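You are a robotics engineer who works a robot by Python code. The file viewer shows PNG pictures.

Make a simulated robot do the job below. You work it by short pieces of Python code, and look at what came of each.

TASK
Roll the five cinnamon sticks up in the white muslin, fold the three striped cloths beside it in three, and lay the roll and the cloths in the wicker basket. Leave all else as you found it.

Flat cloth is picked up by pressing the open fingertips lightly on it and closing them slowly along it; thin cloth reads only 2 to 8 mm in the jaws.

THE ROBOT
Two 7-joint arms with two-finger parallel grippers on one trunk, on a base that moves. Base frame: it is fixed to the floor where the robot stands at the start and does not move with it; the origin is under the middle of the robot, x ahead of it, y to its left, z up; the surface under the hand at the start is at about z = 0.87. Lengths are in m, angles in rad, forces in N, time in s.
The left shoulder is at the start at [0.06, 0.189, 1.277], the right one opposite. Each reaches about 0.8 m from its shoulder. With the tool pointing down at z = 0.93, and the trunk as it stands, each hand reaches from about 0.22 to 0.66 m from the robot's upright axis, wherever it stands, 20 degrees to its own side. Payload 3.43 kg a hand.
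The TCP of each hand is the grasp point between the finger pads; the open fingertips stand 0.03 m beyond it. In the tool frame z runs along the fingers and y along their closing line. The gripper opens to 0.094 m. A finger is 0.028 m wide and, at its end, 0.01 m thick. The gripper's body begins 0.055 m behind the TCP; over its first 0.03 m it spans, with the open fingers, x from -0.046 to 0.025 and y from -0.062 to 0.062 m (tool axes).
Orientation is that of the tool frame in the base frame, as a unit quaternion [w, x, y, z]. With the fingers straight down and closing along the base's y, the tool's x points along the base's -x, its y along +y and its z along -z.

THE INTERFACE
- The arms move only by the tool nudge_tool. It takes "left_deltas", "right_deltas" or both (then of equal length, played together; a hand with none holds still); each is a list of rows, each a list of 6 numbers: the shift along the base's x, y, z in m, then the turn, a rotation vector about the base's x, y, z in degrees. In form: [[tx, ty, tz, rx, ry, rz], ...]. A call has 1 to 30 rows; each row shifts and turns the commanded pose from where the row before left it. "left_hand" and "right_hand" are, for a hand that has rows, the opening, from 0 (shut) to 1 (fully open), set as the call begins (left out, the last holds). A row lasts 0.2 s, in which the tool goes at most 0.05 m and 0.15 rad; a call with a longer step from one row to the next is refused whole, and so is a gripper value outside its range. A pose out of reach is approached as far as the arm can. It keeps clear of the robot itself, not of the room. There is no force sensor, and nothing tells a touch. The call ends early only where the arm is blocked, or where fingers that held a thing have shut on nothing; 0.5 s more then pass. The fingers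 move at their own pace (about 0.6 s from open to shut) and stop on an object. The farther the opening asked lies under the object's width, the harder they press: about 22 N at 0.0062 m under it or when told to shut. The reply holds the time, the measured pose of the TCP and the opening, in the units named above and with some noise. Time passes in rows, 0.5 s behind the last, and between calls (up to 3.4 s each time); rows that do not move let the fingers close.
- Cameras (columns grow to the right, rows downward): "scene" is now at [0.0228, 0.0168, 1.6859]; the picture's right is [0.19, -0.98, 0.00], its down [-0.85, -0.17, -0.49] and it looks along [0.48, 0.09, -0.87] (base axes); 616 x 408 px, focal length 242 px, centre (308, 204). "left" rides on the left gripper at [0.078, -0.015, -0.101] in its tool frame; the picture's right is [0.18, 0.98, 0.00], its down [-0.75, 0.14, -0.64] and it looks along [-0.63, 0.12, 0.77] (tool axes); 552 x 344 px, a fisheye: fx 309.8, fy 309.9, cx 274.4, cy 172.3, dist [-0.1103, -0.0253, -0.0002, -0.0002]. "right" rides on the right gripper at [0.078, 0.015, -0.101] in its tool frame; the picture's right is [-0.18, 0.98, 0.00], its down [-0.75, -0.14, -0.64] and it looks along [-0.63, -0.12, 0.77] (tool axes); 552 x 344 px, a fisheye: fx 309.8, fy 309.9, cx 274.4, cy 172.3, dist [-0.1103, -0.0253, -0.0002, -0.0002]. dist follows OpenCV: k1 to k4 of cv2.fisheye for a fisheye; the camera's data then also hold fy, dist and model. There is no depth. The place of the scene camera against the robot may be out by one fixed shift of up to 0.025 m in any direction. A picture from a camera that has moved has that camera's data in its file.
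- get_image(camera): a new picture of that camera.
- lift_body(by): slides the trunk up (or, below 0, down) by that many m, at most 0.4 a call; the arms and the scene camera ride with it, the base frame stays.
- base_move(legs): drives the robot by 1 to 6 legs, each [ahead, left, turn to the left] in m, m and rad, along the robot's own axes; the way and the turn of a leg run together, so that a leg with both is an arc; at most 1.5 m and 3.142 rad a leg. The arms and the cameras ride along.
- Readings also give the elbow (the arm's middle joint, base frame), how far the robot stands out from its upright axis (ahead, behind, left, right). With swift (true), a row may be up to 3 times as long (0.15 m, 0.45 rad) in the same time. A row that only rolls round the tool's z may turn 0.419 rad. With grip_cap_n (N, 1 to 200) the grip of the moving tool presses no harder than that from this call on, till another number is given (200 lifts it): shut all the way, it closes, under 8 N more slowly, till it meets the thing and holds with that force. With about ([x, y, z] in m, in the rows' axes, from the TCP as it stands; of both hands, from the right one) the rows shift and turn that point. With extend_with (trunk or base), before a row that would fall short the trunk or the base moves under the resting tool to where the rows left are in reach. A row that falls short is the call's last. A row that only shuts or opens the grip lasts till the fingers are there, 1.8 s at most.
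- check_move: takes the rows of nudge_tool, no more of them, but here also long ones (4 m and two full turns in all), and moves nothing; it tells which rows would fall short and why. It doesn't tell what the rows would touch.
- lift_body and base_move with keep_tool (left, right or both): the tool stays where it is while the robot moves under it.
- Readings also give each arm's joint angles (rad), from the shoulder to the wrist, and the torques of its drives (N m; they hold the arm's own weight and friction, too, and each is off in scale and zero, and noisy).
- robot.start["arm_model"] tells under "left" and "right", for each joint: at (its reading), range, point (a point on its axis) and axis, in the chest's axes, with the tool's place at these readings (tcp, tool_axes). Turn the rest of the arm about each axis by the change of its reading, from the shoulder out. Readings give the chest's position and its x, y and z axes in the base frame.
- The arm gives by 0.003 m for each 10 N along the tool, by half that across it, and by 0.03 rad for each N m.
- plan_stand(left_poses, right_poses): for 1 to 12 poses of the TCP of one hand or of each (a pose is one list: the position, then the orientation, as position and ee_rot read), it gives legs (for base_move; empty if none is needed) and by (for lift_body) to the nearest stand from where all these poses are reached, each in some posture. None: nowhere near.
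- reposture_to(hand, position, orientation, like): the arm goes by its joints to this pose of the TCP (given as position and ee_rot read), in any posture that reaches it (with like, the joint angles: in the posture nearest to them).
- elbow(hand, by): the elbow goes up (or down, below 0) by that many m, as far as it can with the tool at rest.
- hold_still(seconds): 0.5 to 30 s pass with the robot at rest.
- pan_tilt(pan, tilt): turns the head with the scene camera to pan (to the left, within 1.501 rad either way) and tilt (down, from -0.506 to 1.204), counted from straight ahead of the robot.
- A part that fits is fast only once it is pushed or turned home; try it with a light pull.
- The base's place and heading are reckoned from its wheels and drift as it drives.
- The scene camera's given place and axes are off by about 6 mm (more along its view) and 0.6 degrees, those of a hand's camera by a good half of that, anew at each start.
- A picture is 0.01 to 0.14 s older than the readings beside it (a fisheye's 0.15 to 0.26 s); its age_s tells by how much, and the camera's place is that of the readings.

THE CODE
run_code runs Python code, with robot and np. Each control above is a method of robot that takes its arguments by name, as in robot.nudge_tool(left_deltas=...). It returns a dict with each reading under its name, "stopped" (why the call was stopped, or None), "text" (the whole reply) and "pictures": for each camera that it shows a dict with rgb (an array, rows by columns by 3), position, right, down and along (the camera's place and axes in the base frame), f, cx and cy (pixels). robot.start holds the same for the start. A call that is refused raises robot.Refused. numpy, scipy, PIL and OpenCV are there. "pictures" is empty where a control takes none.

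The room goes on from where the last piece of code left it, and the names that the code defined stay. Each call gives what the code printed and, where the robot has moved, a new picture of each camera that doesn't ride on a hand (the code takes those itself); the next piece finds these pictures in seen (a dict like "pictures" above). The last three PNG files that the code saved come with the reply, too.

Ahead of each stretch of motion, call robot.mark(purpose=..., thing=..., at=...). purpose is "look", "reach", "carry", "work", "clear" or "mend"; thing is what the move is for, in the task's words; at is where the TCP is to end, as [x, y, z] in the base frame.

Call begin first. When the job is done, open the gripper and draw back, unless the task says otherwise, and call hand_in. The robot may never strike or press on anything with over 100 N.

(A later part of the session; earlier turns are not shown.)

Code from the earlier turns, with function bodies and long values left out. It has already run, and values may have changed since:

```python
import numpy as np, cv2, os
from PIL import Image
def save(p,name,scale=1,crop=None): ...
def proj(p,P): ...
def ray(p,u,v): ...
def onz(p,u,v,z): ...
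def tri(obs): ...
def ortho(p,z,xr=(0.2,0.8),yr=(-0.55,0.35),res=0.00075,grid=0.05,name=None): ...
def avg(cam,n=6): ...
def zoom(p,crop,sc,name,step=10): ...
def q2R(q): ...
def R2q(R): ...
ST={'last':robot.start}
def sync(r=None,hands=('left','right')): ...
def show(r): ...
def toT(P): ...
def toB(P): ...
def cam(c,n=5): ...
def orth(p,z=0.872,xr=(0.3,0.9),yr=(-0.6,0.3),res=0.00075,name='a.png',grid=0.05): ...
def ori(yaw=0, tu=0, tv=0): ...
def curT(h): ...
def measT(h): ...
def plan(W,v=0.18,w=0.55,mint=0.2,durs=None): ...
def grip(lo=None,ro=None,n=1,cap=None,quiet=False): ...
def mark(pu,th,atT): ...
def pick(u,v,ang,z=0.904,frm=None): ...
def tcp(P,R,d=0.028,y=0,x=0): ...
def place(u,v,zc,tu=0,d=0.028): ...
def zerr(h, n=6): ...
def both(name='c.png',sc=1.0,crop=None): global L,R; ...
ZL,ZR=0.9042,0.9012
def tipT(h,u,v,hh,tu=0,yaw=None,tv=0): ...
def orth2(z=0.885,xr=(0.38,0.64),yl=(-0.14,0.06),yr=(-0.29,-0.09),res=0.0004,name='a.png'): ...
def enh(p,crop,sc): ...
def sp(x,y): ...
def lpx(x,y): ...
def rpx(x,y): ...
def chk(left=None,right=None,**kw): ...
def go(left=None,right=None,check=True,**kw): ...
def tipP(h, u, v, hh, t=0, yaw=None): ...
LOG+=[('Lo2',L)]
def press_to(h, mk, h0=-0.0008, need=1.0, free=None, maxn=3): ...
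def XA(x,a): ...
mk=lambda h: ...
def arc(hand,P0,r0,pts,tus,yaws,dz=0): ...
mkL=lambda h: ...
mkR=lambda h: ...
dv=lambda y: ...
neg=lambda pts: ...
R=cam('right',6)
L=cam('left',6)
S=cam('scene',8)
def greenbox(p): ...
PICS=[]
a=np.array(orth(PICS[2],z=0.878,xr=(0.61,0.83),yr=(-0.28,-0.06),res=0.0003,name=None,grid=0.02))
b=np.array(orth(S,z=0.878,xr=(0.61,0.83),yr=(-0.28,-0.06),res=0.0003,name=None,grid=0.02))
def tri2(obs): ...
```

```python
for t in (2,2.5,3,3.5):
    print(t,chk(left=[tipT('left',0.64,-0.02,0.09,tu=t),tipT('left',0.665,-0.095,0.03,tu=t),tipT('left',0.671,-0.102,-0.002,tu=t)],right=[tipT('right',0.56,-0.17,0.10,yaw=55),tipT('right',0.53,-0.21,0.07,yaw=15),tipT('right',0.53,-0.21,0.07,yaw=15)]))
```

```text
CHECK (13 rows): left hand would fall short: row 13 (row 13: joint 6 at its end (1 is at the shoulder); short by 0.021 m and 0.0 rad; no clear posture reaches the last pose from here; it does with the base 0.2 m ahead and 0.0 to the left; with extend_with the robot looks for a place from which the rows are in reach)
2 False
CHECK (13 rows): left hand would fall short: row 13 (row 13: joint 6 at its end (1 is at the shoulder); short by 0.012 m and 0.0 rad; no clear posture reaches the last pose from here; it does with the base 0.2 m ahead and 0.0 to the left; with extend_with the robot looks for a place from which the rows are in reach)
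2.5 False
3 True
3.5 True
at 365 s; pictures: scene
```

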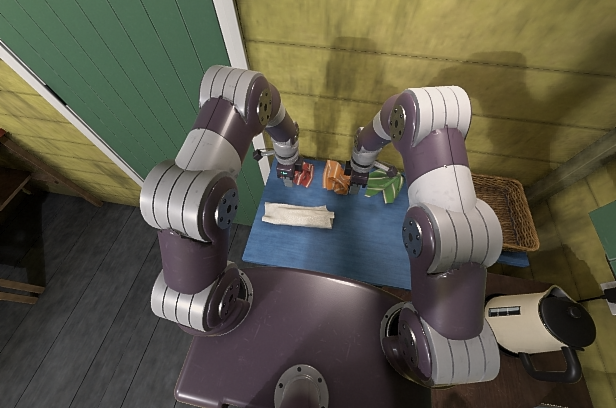

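```python
mark('reach','green striped cloth',(0.671,-0.102,ZL))
r=go(left=[tipT('left',0.63,0.02,0.095,tu=2),tipT('left',0.664,-0.096,0.03,tu=4)],right=[tipT('right',0.56,-0.17,0.10,yaw=55),tipT('right',0.53,-0.21,0.07,yaw=15)],lo=0.026,ro=0.03,v=0.2,w=0.8)
both('c.png',1.4); PICS+= [L,R]
a=np.array(orth(L,z=0.876,xr=(0.61,0.77),yr=(-0.20,-0.04),res=0.00025,name=None,grid=0.01))
b=np.array(orth(R,z=0.876,xr=(0.61,0.77),yr=(-0.26,-0.08),res=0.00025,name=None,grid=0.01))
Image.fromarray(np.hstack([a,b])).save('a.png')
```

```text
t 368.0 stopped None
left [ 0.6668 -0.0182  0.9354] err mm [-1.7  2.3  1.3] deg [0.5 0.2 0.3] open 0.0257 q [-0.57  1.37  0.18  0.67 -0.06  0.88 -0.96] tau [0.04, -16.87, -9.83, -6.47, -0.11, 0.1, 0.15]
right [ 0.5503 -0.1497  0.9712] err mm [-0.1 -1.   0. ] deg [ 0.4 -0.  -0.1] open 0.0299 q [ 0.11  0.75  0.32  1.87  0.02  0.2  -0.4 ] tau [-0.25, -11.8, -8.75, -1.68, 0.09, -0.07, 0.21]
at 368 s; pictures: scene, c.png, a.png
```

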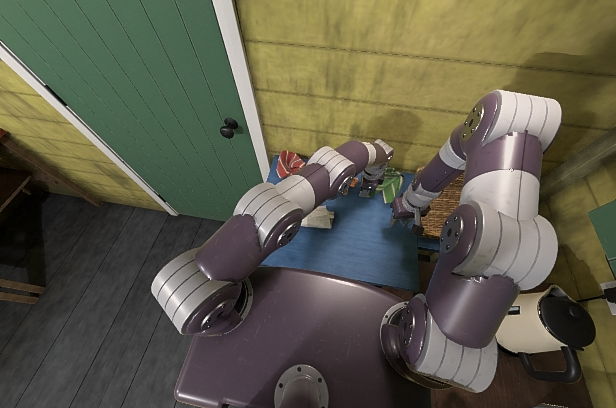

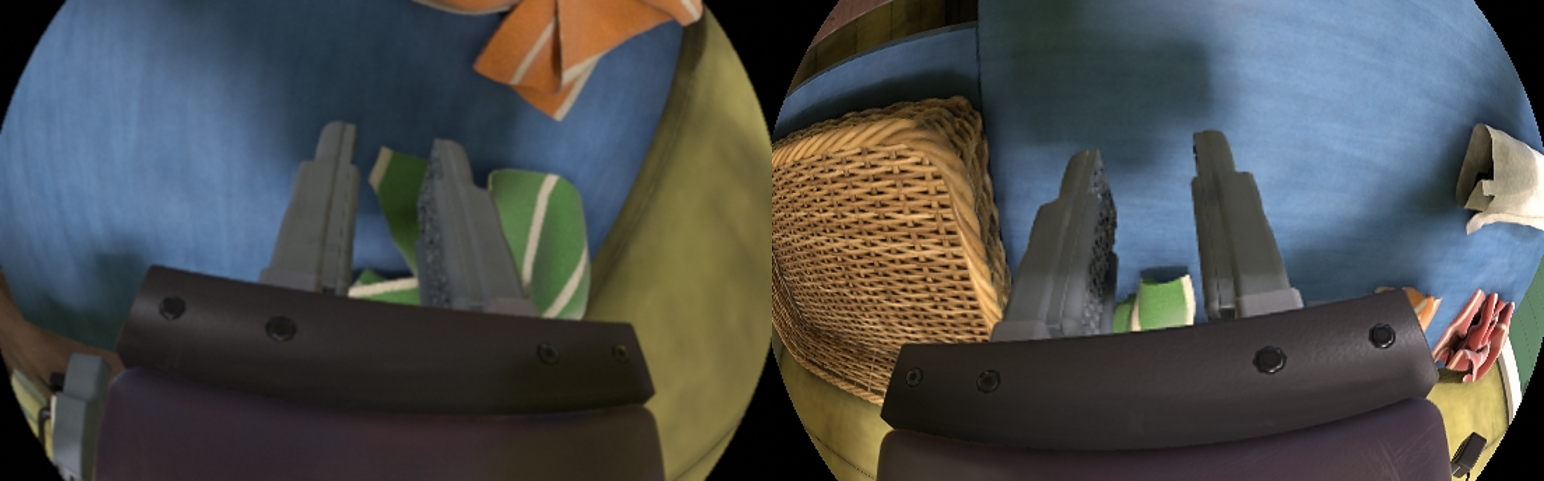

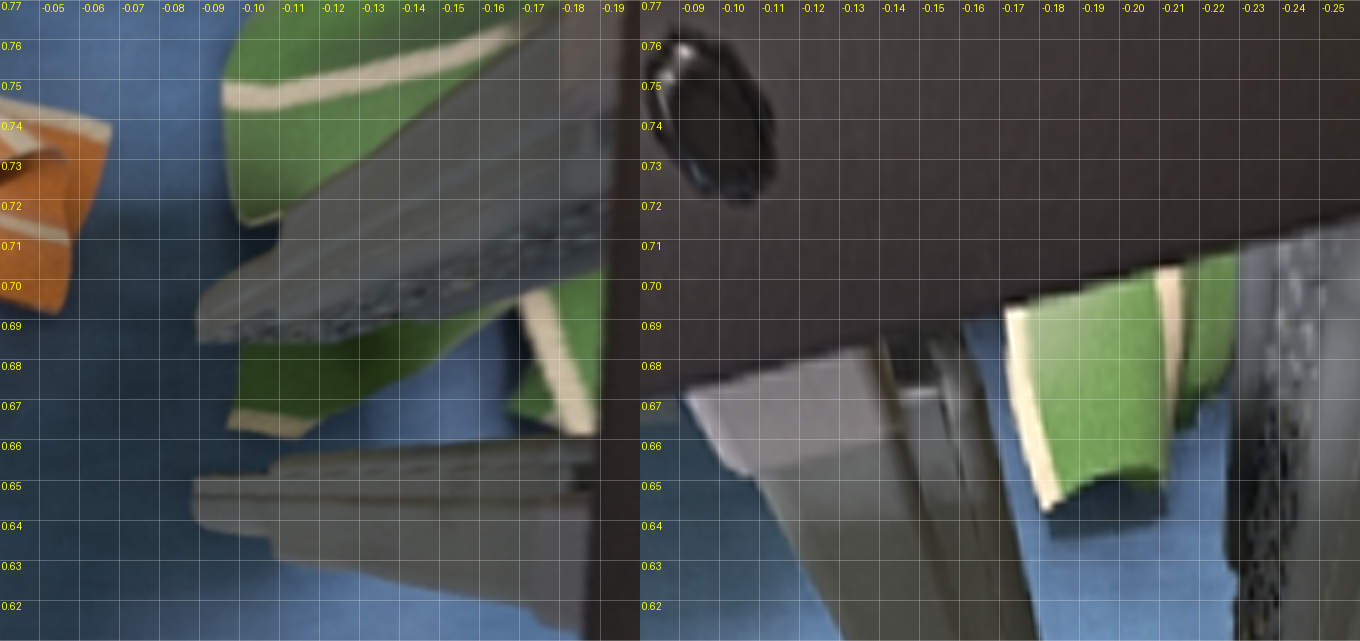

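```python
PL=np.array([0.671,-0.108]); tL=4.5
mkL=lambda h: tipT('left',PL[0],PL[1],h,tu=tL,yaw=-90)
print(chk(left=[mkL(0.016),mkL(-0.004)]))
go(left=[mkL(0.016),mkL(0.004)],durs=[0.4,0.3],quiet=True); fL=zerr('left',6); print(fL)
hL=-0.0015
go(left=[mkL(hL)],durs=[0.3]); print(zerr('left',6))
L=cam('left',4); orth(L,z=0.875,xr=(0.63,0.73),yr=(-0.18,-0.06),res=0.00014,name='a.png',grid=0.01)
```

```text
True
[-1.7  0.9  2.2]
t 369.8 stopped None
left [ 0.6756 -0.0301  0.906 ] err mm [-1.   1.5  3.4] deg [0.5 0.2 0.2] open 0.0259 q [-0.58  1.64  0.    0.45 -0.06  0.99 -0.95] tau [0.76, -15.24, -8.15, -5.69, -0.19, 0.03, 0.14]
right [ 0.5493 -0.1496  0.9712] err mm [-1.1 -0.9  0. ] deg [ 0.4 -0.  -0.1] open 0.0299 q [ 0.11  0.75  0.32  1.87  0.02  0.2  -0.4 ] tau [0.51, -10.63, -8.49, -2.48, 0.01, 0.07, 0.13]
[-1.   0.6  4.6]
at 370 s; pictures: scene, a.png
```

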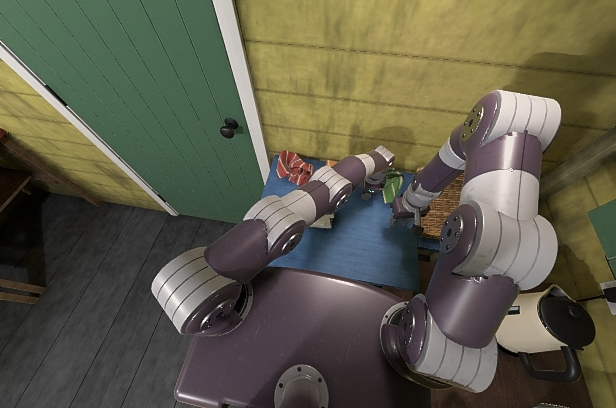

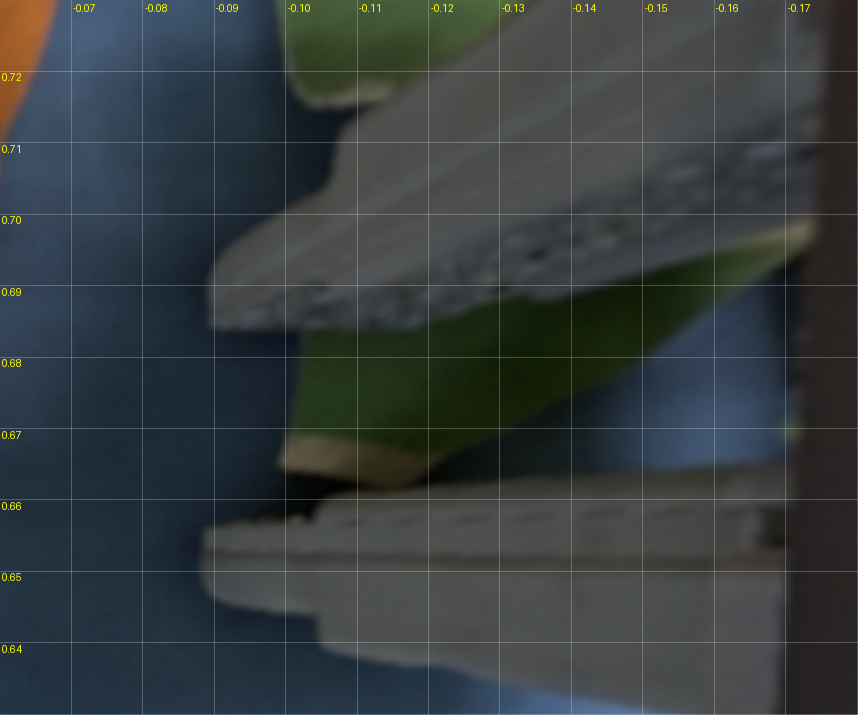

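```python
PL2=PL+np.array([0.007,0.001])
r=go(left=[tipT('left',PL2[0],PL2[1],-0.001,tu=5.2,yaw=-90)],lo=0,cap=9,durs=[1.2])
L=cam('left',4); Image.fromarray(L['rgb']).resize((1104,688),Image.BICUBIC).save('a.png')
```

```text
t 371.5 stopped None
left [ 0.6806 -0.0274  0.9054] err mm [-2.5  2.5  2.3] deg [0.5 0.  0.2] open 0.002 q [-0.58  1.65 -0.02  0.47 -0.07  0.97 -0.95] tau [0.12, -15.95, -8.17, -5.6, -0.24, -0.11, 0.17]
right [ 0.5503 -0.1492  0.971 ] err mm [-0.1 -0.5 -0.2] deg [ 0.4 -0.  -0.1] open 0.0299 q [ 0.1   0.75  0.32  1.87  0.02  0.2  -0.4 ] tau [0.62, -11.17, -8.43, -2.17, 0.07, -0.05, 0.13]
at 372 s; pictures: scene, a.png
```

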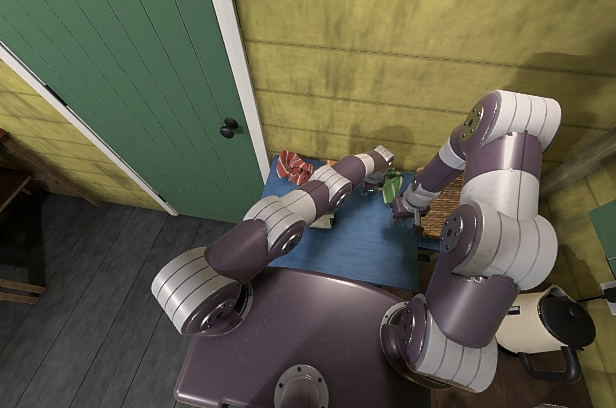

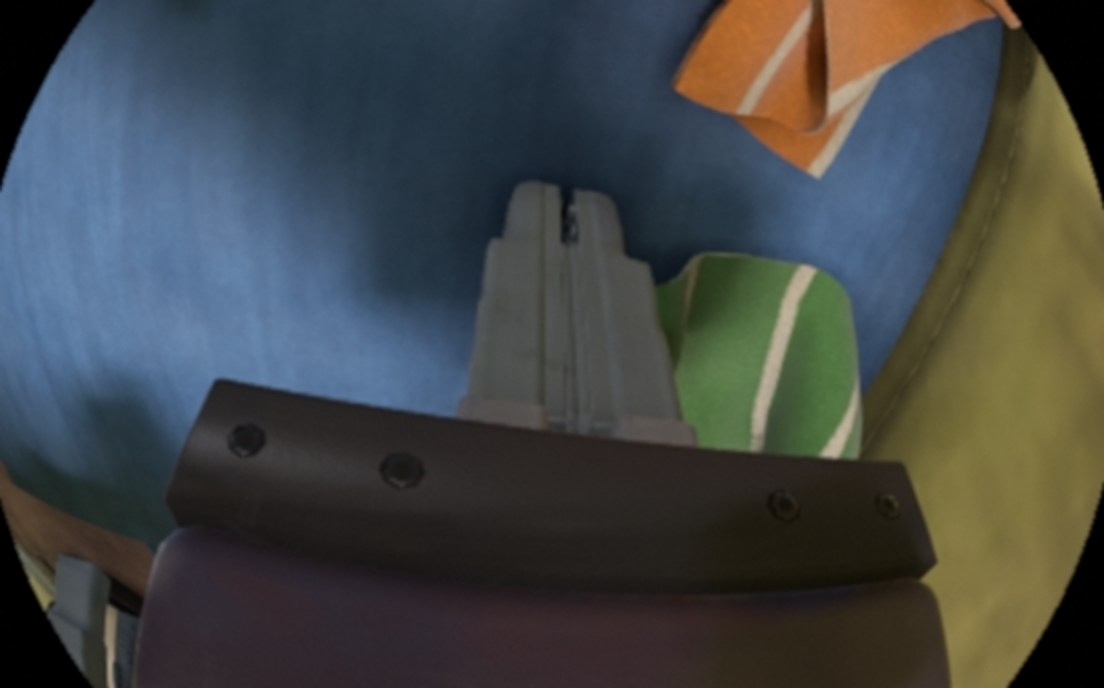

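```python
mark('work','green striped cloth',(0.615,-0.015,ZL+0.05))
r=go(left=[tipT('left',0.668,-0.10,0.025,tu=5),tipT('left',0.63,-0.055,0.05,tu=4),tipT('left',0.612,-0.015,0.055,tu=3)],
     right=[None,tipT('right',0.56,-0.205,0.065,yaw=15),tipT('right',0.60,-0.20,0.055,yaw=15)],lo=0,cap=15,durs=[0.4,0.6,0.6])
both('c.png',1.4); PICS+= [L,R]
S=cam('scene',8); orth(S,z=0.885,xr=(0.52,0.82),yr=(-0.3,0.1),res=0.0004,name='b.png',grid=0.02)
orth(R,z=0.876,xr=(0.58,0.78),yr=(-0.26,-0.02),res=0.00025,name='a.png',grid=0.01)
```

```text
t 373.6 stopped None
left [0.6064 0.0569 0.9601] err mm [-1.8  2.7  0.9] deg [ 0.6 -0.   0.2] open 0.0018 q [-0.48  0.99  0.28  1.3  -0.07  0.53 -1.02] tau [0.01, -14.65, -8.87, -5.37, -0.15, 0.11, 0.18]
right [ 0.6181 -0.1313  0.9556] err mm [-0.7 -0.5 -0.6] deg [ 0.2  0.  -0.1] open 0.0299 q [ 0.06  0.93  0.23  1.6   0.01  0.39 -0.34] tau [0.4, -12.92, -10.11, -3.43, 0.09, 0.02, 0.08]
at 374 s; pictures: scene, c.png, b.png, a.png
```

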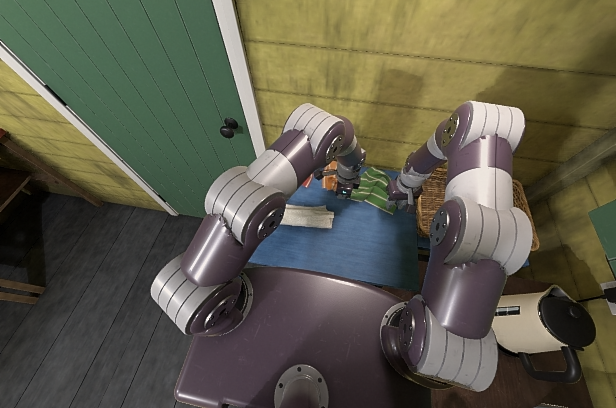

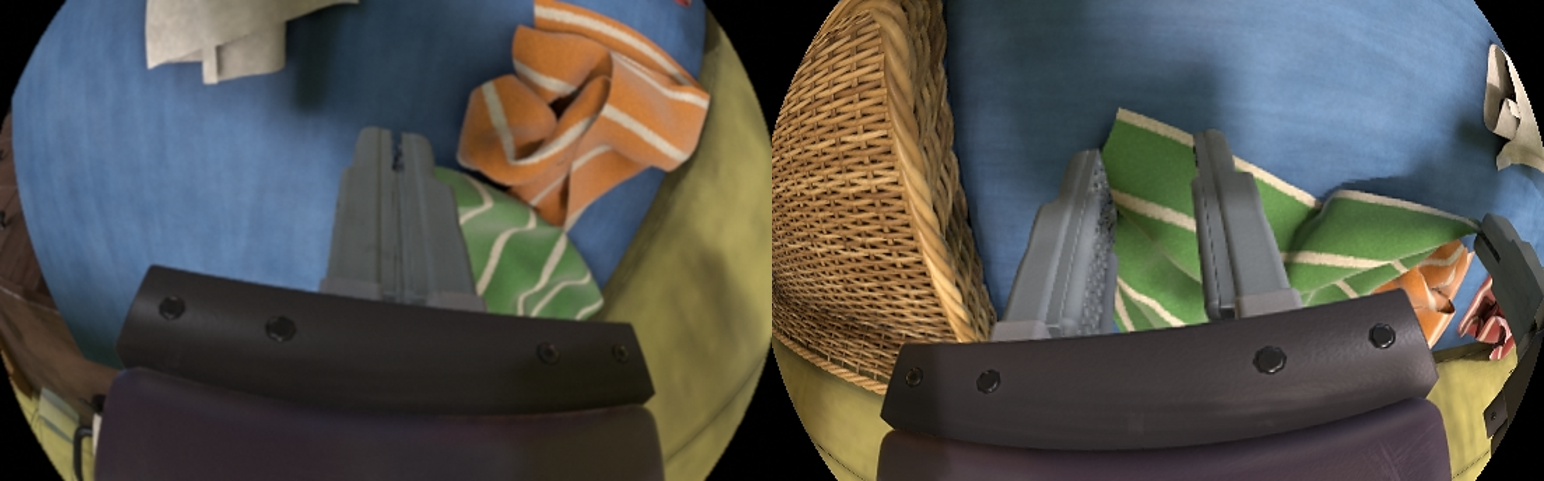

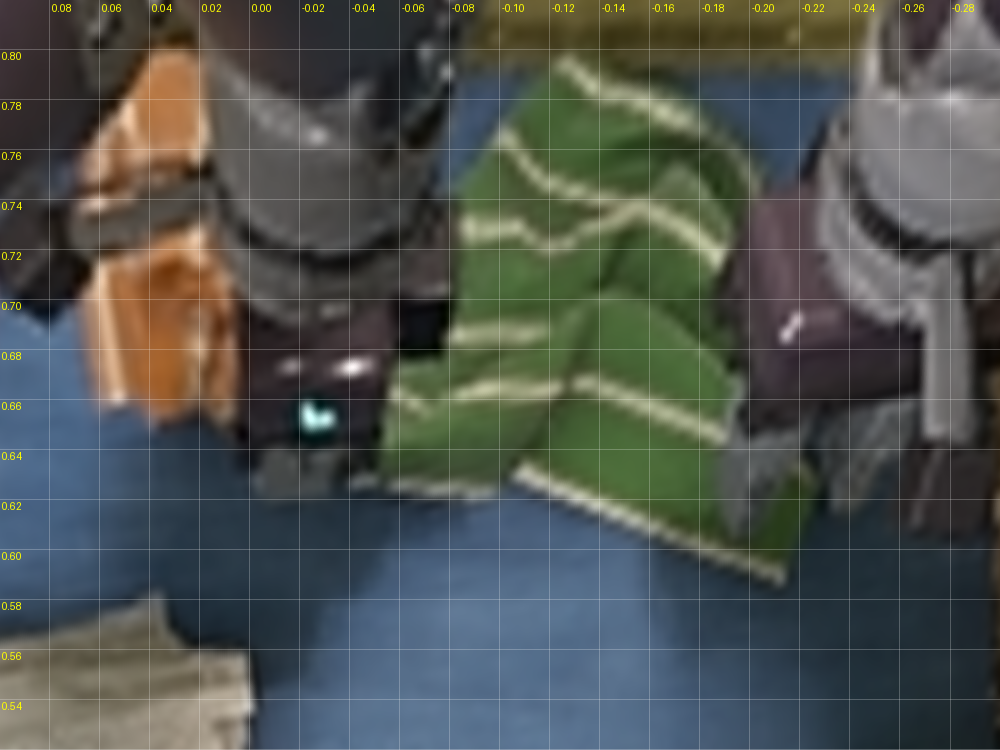

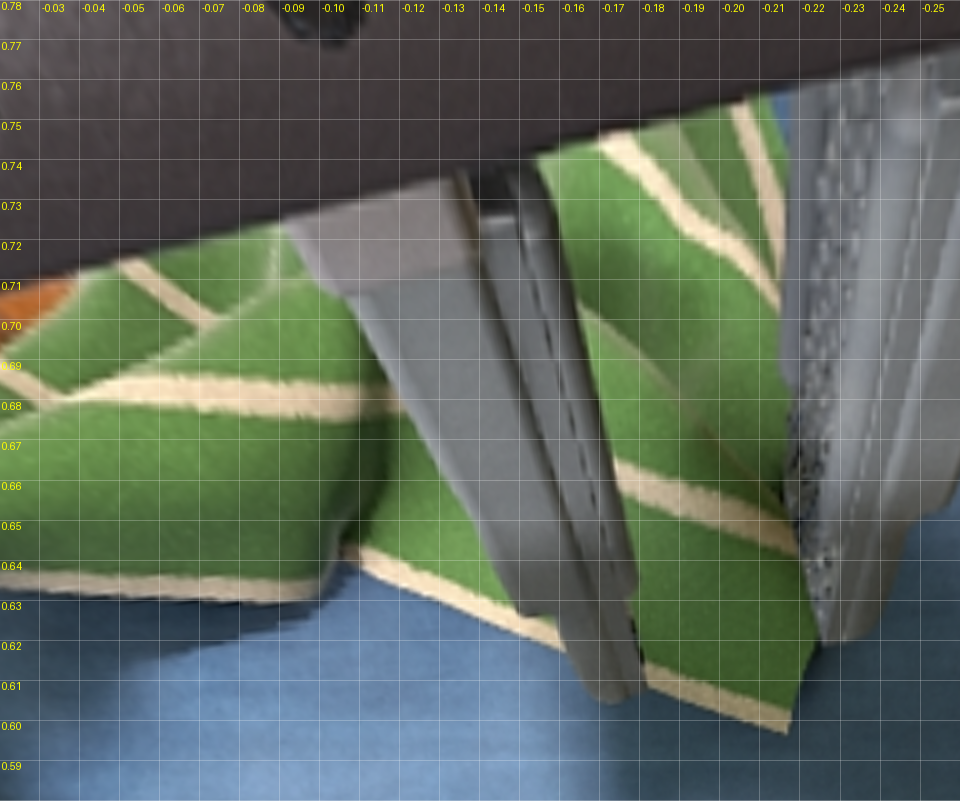

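```python
def setdown(hand,P,yaw,tu=0,tv=0,h0=-0.0012,need=0.9,pre=None,op=None,**kw):
    # lower the fingertips to the table at P, return the height that presses lightly
    mk=lambda h: tipT(hand,P[0],P[1],h,tu=tu,tv=tv,yaw=yaw)
    o={'lo' if hand=='left' else 'ro':op} if op else {}
    go(**{hand:(pre or [])+[mk(0.018),mk(0.004)]},quiet=True,**o,**kw); f=zerr(hand,6)[2]
    h=h0; go(**{hand:[mk(h)]},durs=[0.3],quiet=True); e=zerr(hand,6)[2]-f
    for i in range(2):
        if e>=need*0.6: break
        h-=0.001*min(1.6,max(0.9,need+0.4-e)); go(**{hand:[mk(h)]},durs=[0.2],quiet=True); e=zerr(hand,6)[2]-f
    print(hand,'free',round(f,1),'h',round(h,4),'excess',round(e,1)); return h
PR=np.array([0.6125,-0.2095]); yR=67
mark('reach','green striped cloth',(PR[0],PR[1],ZR))
hR=setdown('right',PR,yR,tu=0.8,op=0.027,v=0.1,w=0.9,cap=20)
R=cam('right',4); orth(R,z=0.872,xr=(0.56,0.68),yr=(-0.26,-0.13),res=0.00015,name='a.png',grid=0.01)
print(ST['last']['left_opening'])
```

```text
right free 0.6 h -0.0012 excess 1.4
0.0018
at 377 s; pictures: scene, a.png
```

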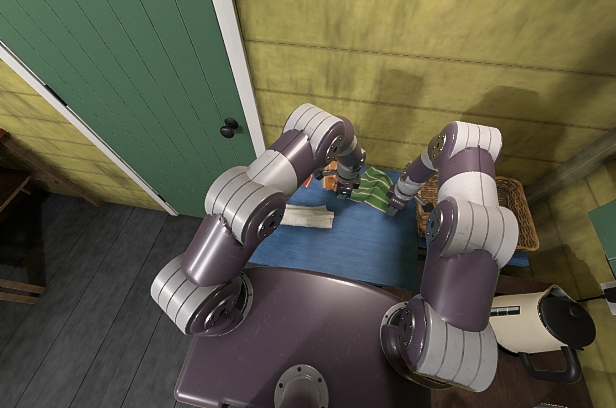

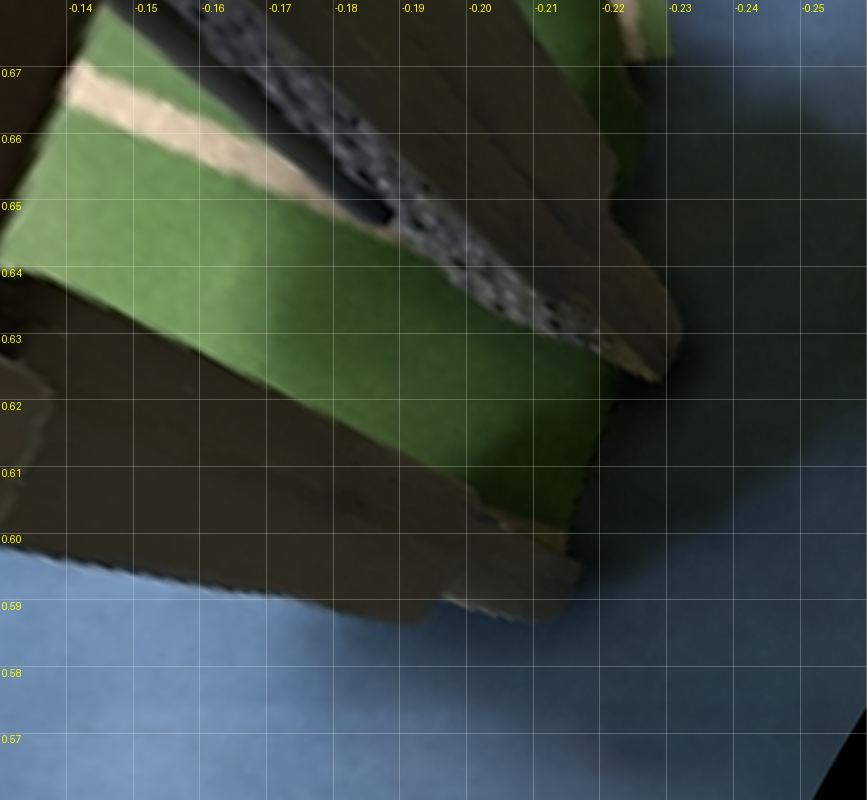

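```python
d=dv(yR-90); PR=PR-d*0.003
go(right=[tipT('right',PR[0]+0.001,PR[1],0.003,tu=0.8,yaw=yR),tipT('right',PR[0],PR[1],-0.0015,tu=0.8,yaw=yR)],durs=[0.2,0.2],quiet=True); print(zerr('right',6))
PR2=PR+d*0.0125
r=go(right=[tipT('right',PR2[0],PR2[1],-0.0015,tu=0.8,yaw=yR)],ro=0,cap=9,durs=[1.2])
both('c.png',1.4)
```

```text
[2.9 0.1 2.2]
t 379.6 stopped None
left [0.6064 0.0567 0.9601] err mm [-1.8  2.5  0.9] deg [ 0.6 -0.   0.2] open 0.0018 q [-0.48  0.99  0.28  1.3  -0.07  0.53 -1.02] tau [-0.15, -15.66, -8.36, -4.8, -0.07, 0.0, 0.16]
right [ 0.6408 -0.1422  0.9012] err mm [-0.2 -0.6  1.5] deg [ 0.   0.3 -0. ] open 0.002 q [ 0.09  1.12  0.23  1.4   0.    0.38 -1.27] tau [1.27, -11.99, -8.94, -2.91, -0.11, -0.17, 0.22]
at 380 s; pictures: scene, c.png
```

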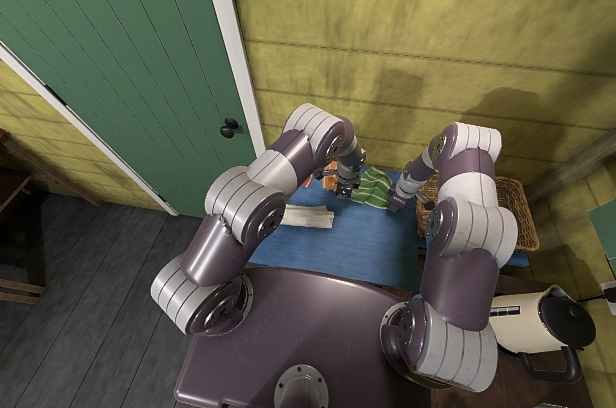

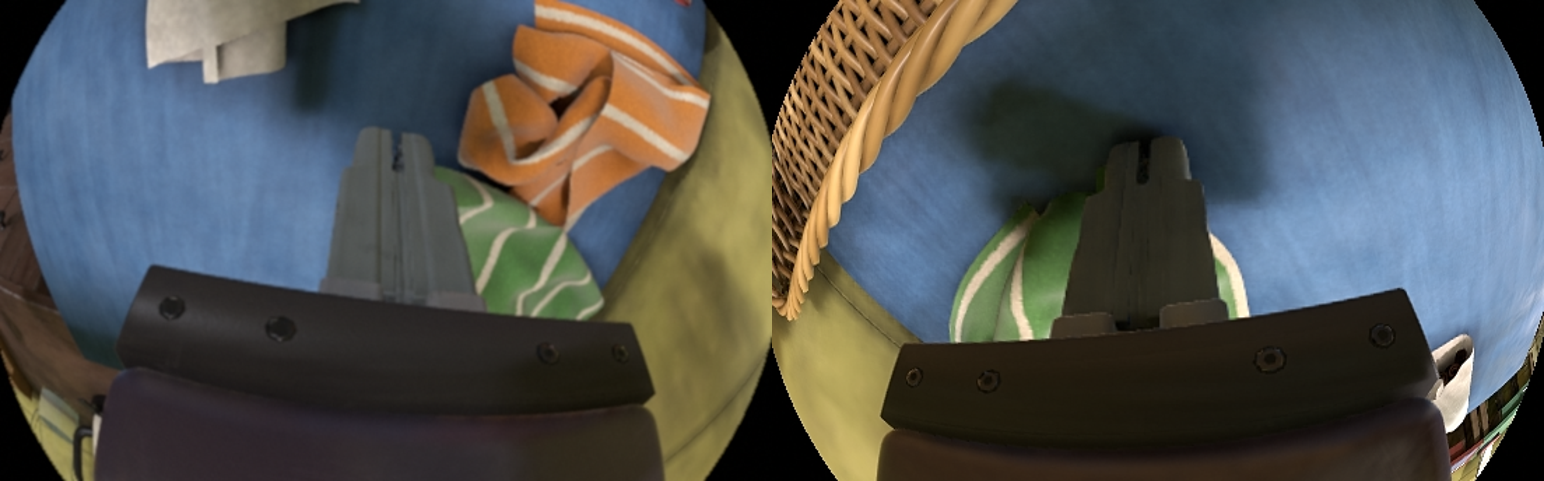

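```python
mark('work','green striped cloth',(0.58,-0.245,ZR+0.27))
wl=[tipT('left',0.61,-0.022,0.07,tu=3),tipT('left',0.60,-0.03,0.16,tu=12),tipT('left',0.585,-0.03,0.26,tu=22)]
wr=[tipT('right',0.615,-0.225,0.06,tu=3,yaw=78),tipT('right',0.60,-0.24,0.16,tu=12,yaw=90),tipT('right',0.585,-0.245,0.26,tu=22,yaw=90)]
r=go(left=wl,right=wr,lo=0,ro=0,cap=15,durs=[0.6,0.8,0.8])
both('c.png',1.4)
S=cam('scene',8); zoom(S,(300,110,440,250),7,'s.png',step=10)
```

```text
t 383.3 stopped None
left [0.5708 0.0371 1.1631] err mm [-2.7  2.   1.1] deg [0.3 0.  0.2] open 0.0018 q [-0.64  0.34  0.34  1.7  -0.49  0.5  -0.52] tau [-0.26, -11.07, -8.24, -6.05, -0.29, -0.22, 0.19]
right [ 0.5971 -0.179   1.159 ] err mm [-0.7 -0.5 -0. ] deg [-0.   0.4 -0.1] open 0.0022 q [ 0.22  0.21  0.3   2.01  0.32  0.26 -2.09] tau [0.67, -7.79, -9.82, -4.47, 0.2, -0.28, 0.05]
at 386 s; pictures: scene, c.png, s.png
```

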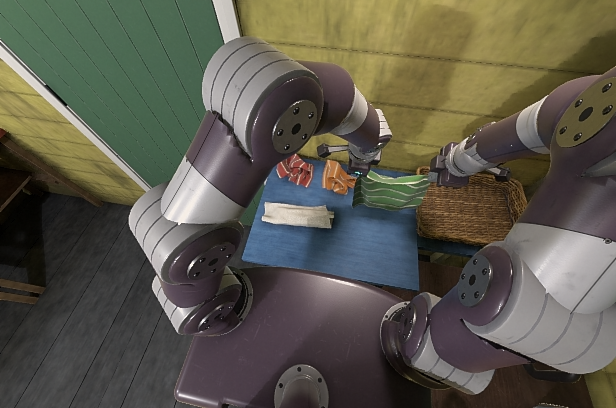

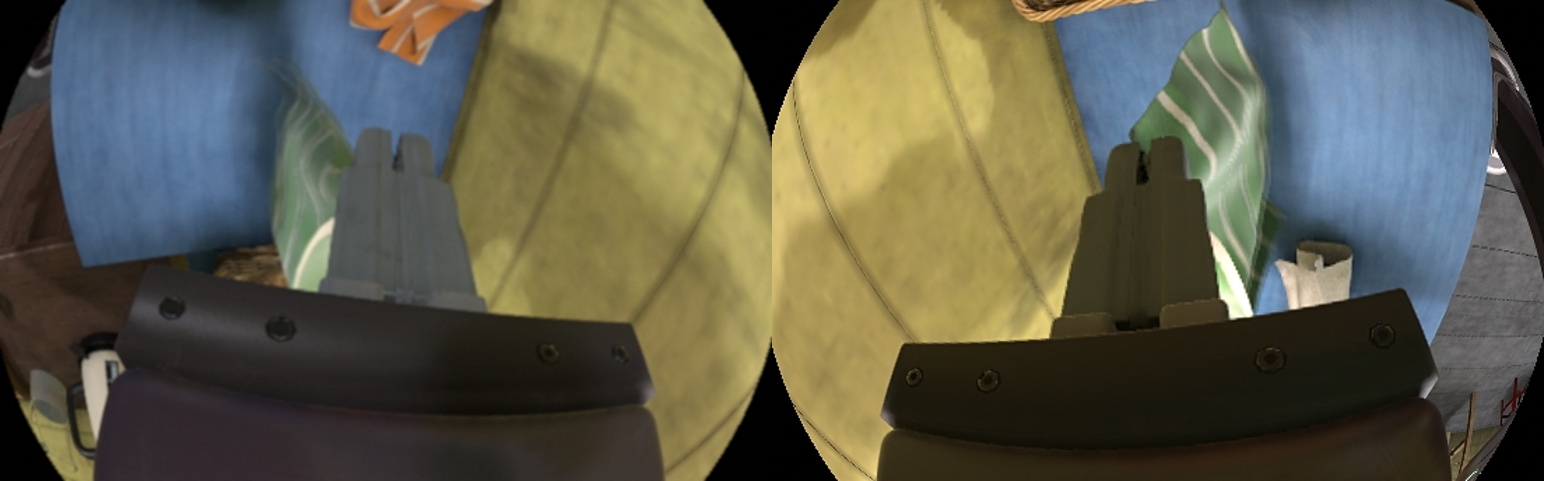

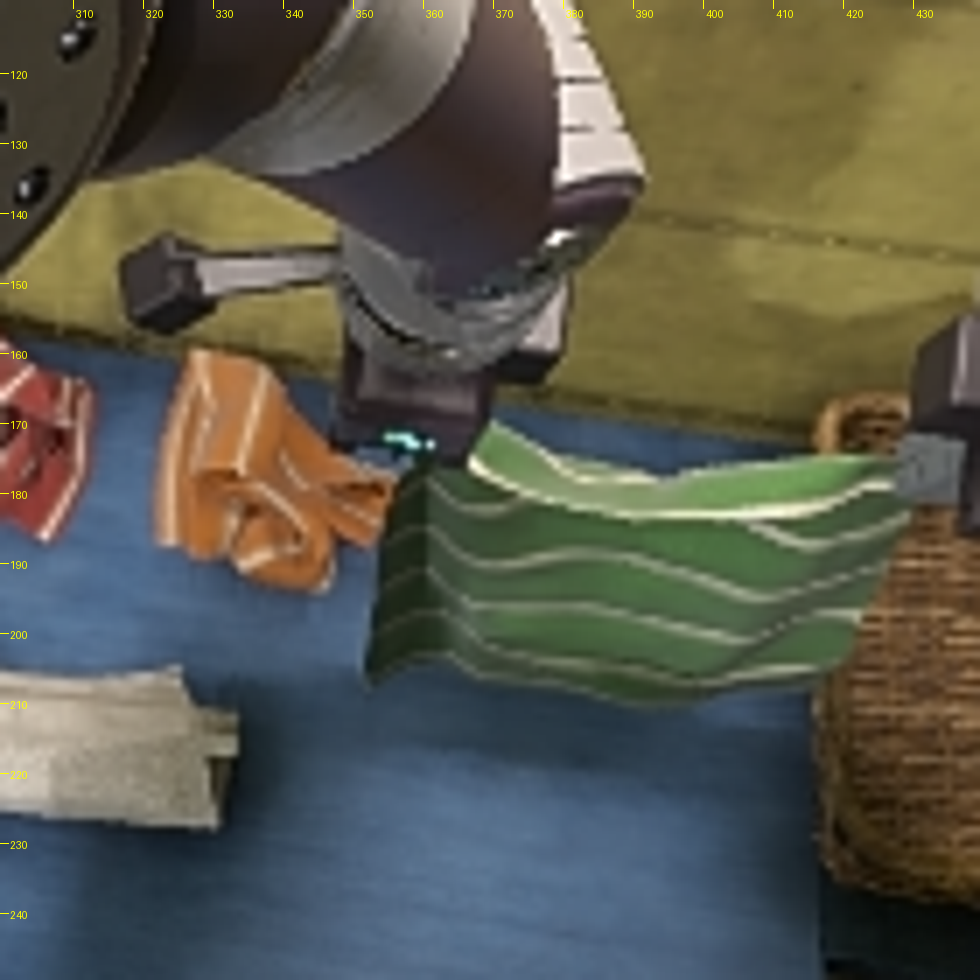

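```python
S=cam('scene',6); L=cam('left',3); R=cam('right',3)
zoom(S,(340,160,440,220),12,'s.png',step=5)
zoom(R,(240,0,400,240),5,'a.png',step=10)
zoom(L,(170,20,300,220),5,'b.png',step=10)
```

```text
at 386 s; pictures: s.png, a.png, b.png
```

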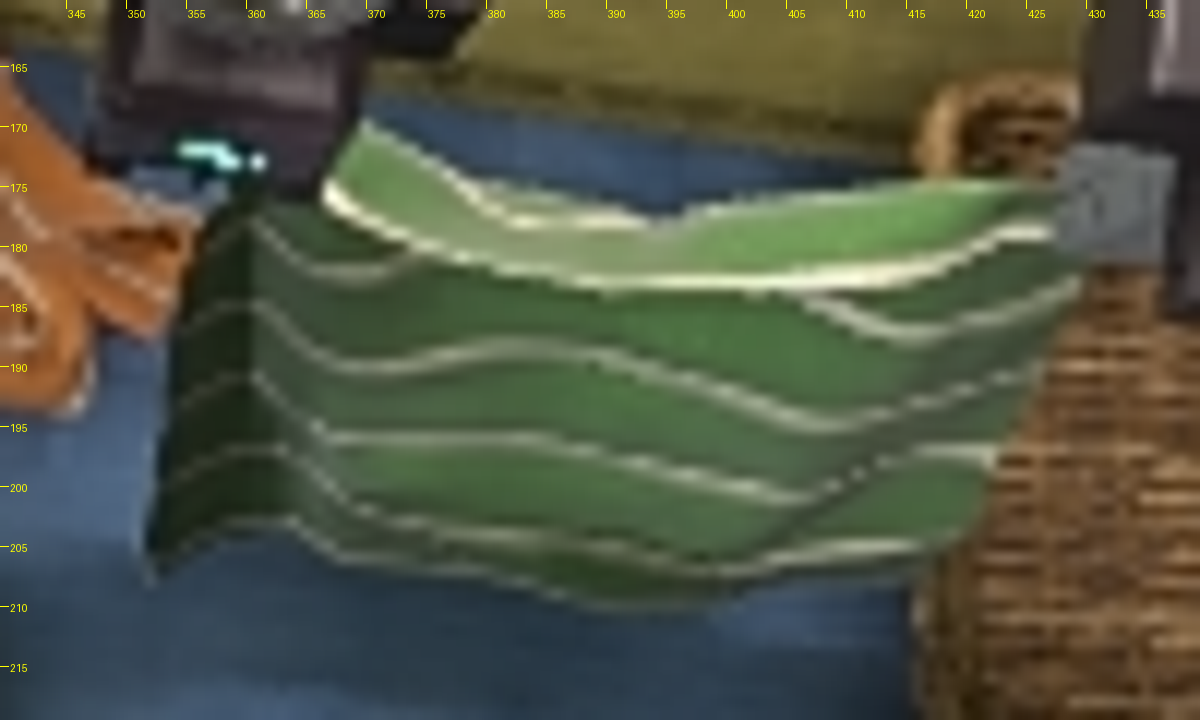

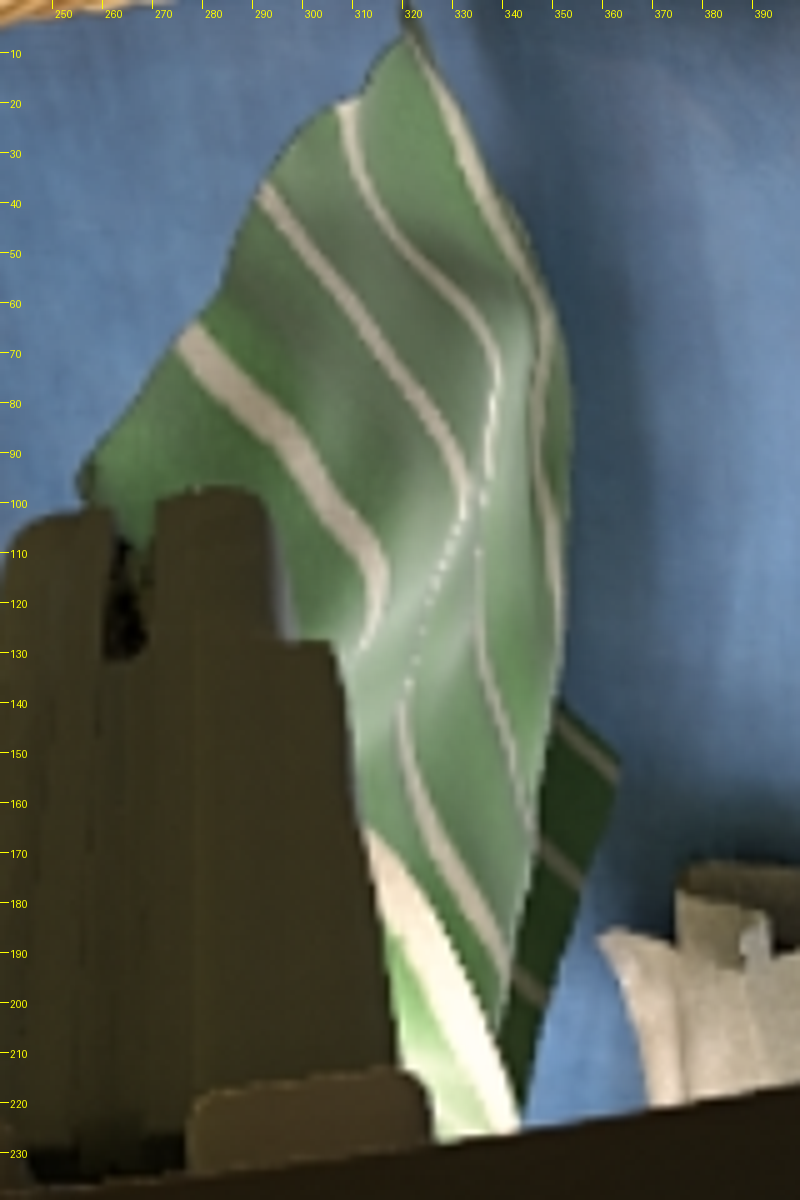

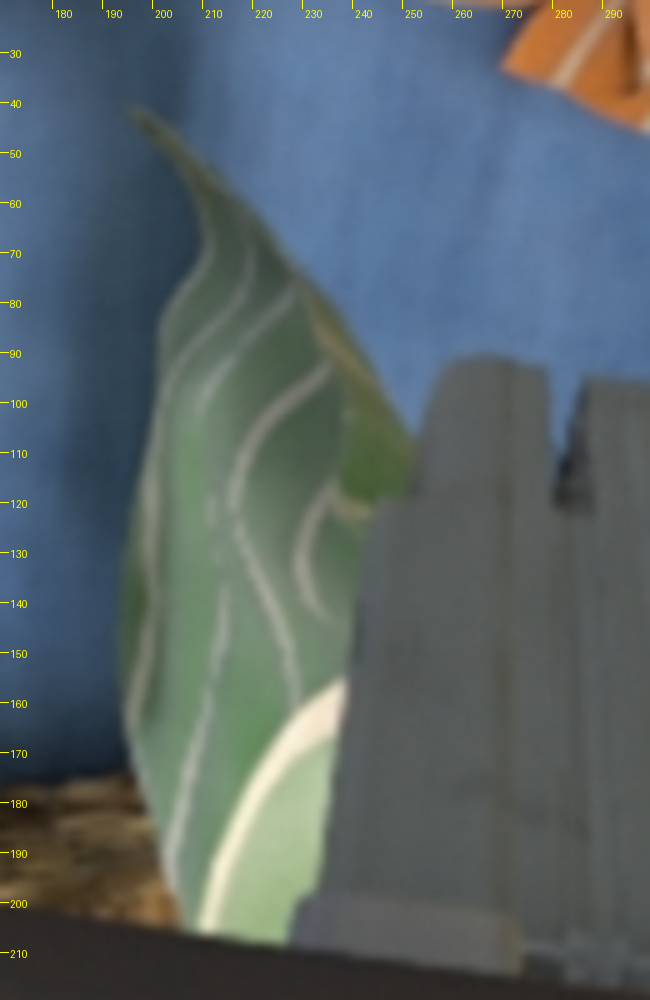

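```python
print('BL',tri([(S,352.2,207.8),(L,195,41),(R,363.5,155)]), tri([(L,195,41),(R,363.5,155)]))
print('L6',tri([(S,352.8,200.5),(R,355.5,177)]))
print('L5',tri([(S,353.5,194),(R,348,200)]))
for nm,s,rr in (('R3',(429.3,183),(276,66)),('R4',(426,190.3),(291.5,36.5)),('R5',(422.3,197.3),(308.5,19)),('R6',(418.5,204.7),(321,5))):
    print(nm,tri([(S,*s),(R,*rr)]))
```

```text
BL (array([ 0.57586247, -0.05651121,  0.90701444]), array([0.0065, 0.0052, 0.002 ])) (array([ 0.57683708, -0.05203225,  0.90463357]), array([0.0008, 0.0008]))
L6 (array([ 0.57747035, -0.05669416,  0.95599487]), array([0.0016, 0.0016]))
L5 (array([ 0.57981273, -0.05281737,  0.99402097]), array([0.0016, 0.0016]))
R3 (array([ 0.59674623, -0.2602711 ,  1.08872076]), array([0.0014, 0.0014]))
R4 (array([ 0.59931509, -0.26771627,  1.04727274]), array([0.0016, 0.0016]))
R5 (array([ 0.59743326, -0.27216283,  1.00806214]), array([0.0008, 0.0008]))
R6 (array([ 0.59640796, -0.27748368,  0.96270374]), array([0.0009, 0.0009]))
at 386 s; pictures: none, as the robot has not moved
```

```python
vL,vR=-0.013,-0.248
pts=[(0.578,0.236,18),(0.555,0.213,14),(0.51,0.195,8),(0.45,0.168,2),(0.382,0.135,0)]
wl=[tipP('left',u,vL,h-0.001,t) for u,h,t in pts]; wr=[tipP('right',u,vR,h,t) for u,h,t in pts]
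mark('work','green striped cloth',(0.382,vR,ZR+0.135))
r=go(left=wl,right=wr,durs=[0.6,0.4,0.4,0.6,0.6])
both('c.png',1.4)
S=cam('scene',8); orth(S,z=0.874,xr=(0.32,0.66),yr=(-0.32,0.1),res=0.0005,name='b.png',grid=0.02)
a=np.array(orth(L,z=0.875,xr=(0.34,0.60),yr=(-0.16,0.04),res=0.0004,name=None,grid=0.02))
b=np.array(orth(R,z=0.872,xr=(0.34,0.60),yr=(-0.31,-0.11),res=0.0004,name=None,grid=0.02))
Image.fromarray(np.hstack([a,b])).save('a.png')
```

```text
t 389.4 stopped None
left [0.3796 0.0316 1.0388] err mm [-1.4  1.3  0.6] deg [0.3 0.  0.4] open 0.0018 q [-0.82  0.38  0.48  2.06 -0.02  0.23 -0.71] tau [0.52, -9.64, -6.63, -3.11, -0.08, 0.12, 0.12]
right [ 0.4073 -0.2038  1.0366] err mm [-0.3 -0.6  0.4] deg [ 0.1  0.2 -0. ] open 0.0022 q [ 0.35  0.26  0.55  2.32 -0.01  0.02 -1.92] tau [0.29, -6.38, -7.32, -0.98, 0.08, -0.07, 0.1]
at 390 s; pictures: scene, c.png, b.png, a.png
```

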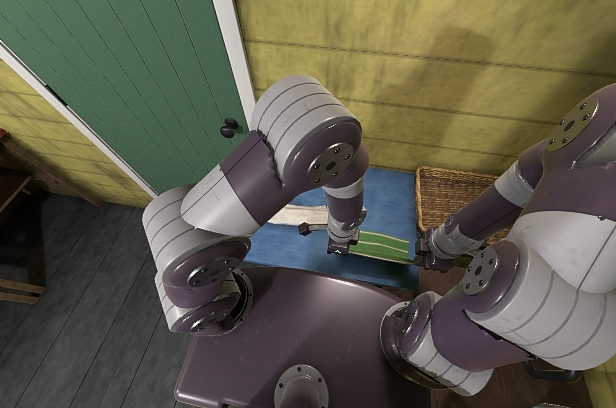

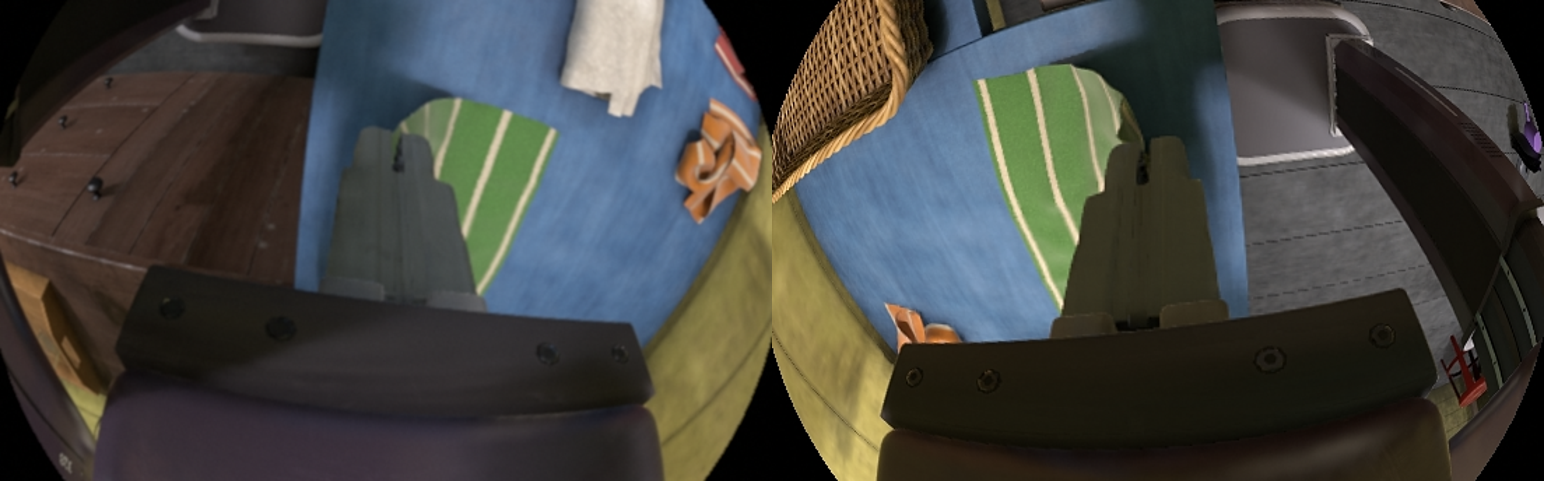

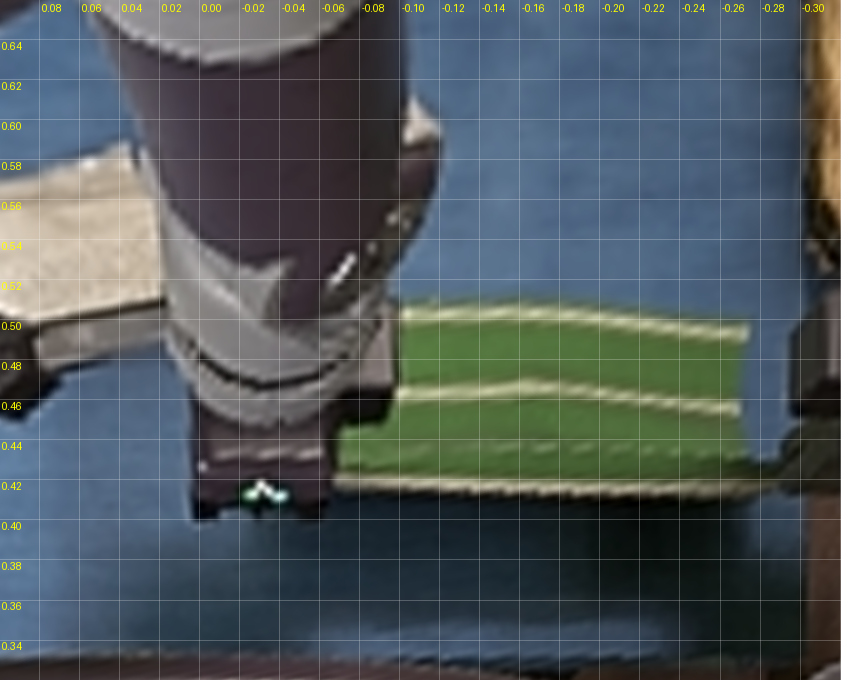

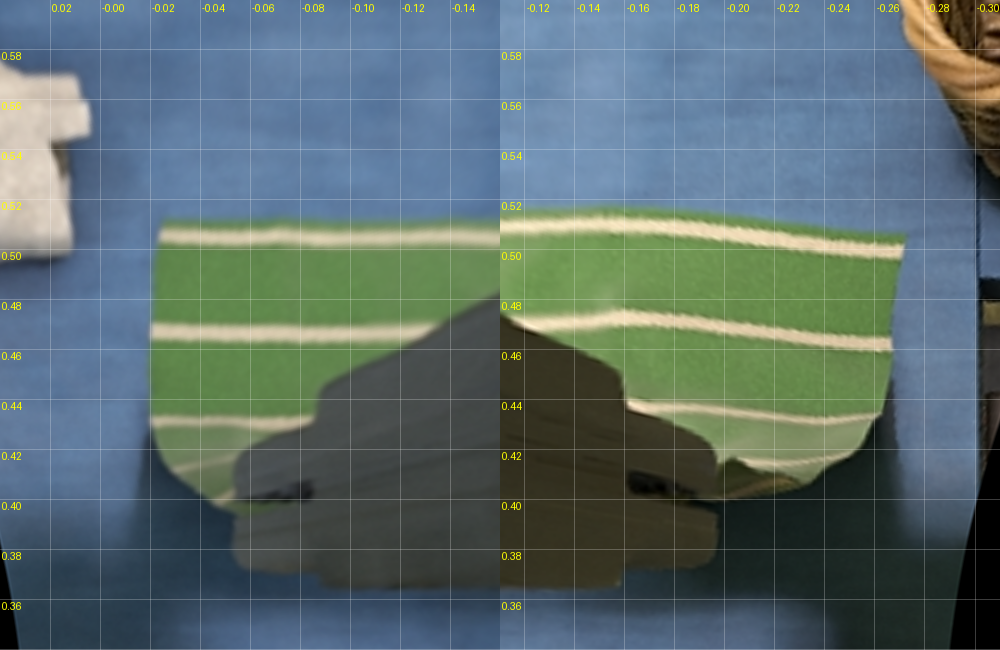

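```python
pl=[(0.366,0.10,0),(0.359,0.07,0),(0.365,0.045,-3),(0.379,0.026,-7),(0.395,0.015,-10)]
pr=[(0.364,0.10,0),(0.356,0.07,0),(0.359,0.045,-3),(0.370,0.026,-7),(0.385,0.015,-10)]
wl=[tipT('left',u,vL,h-0.0015,tu=t) for u,h,t in pl]; wr=[tipP('right',u,vR,h,t) for u,h,t in pr]
mark('work','green striped cloth',(0.385,vR,ZR+0.015))
r=go(left=wl,right=wr,durs=[0.4,0.4,0.4,0.4,0.4])
both('c.png',1.4)
S=cam('scene',8); orth(S,z=0.877,xr=(0.30,0.60),yr=(-0.32,0.1),res=0.0005,name='b.png',grid=0.02)
a=np.array(orth(L,z=0.878,xr=(0.31,0.55),yr=(-0.14,0.04),res=0.0003,name=None,grid=0.02))
b=np.array(orth(R,z=0.875,xr=(0.31,0.55),yr=(-0.31,-0.13),res=0.0003,name=None,grid=0.02))
Image.fromarray(np.hstack([a,b])).save('a.png')
```

```text
t 393.4 stopped None
left [0.3968 0.0347 0.9191] err mm [-2.3  2.3  1.9] deg [ 0.1 -1.1  0.2] open 0.0018 q [-0.71  1.03  0.1   2.01 -2.41 -0.15  1.56] tau [0.28, -11.62, -5.07, -1.99, -0.08, -0.05, 0.12]
right [ 0.4153 -0.205   0.916 ] err mm [-0.3 -0.9  0.3] deg [-0.2  0.1 -0.1] open 0.0022 q [ 0.35  0.61  0.83  1.8  -0.02  0.08 -1.91] tau [0.48, -8.61, -6.63, -0.33, 0.02, 0.04, 0.11]
at 393 s; pictures: scene, c.png, b.png, a.png
```

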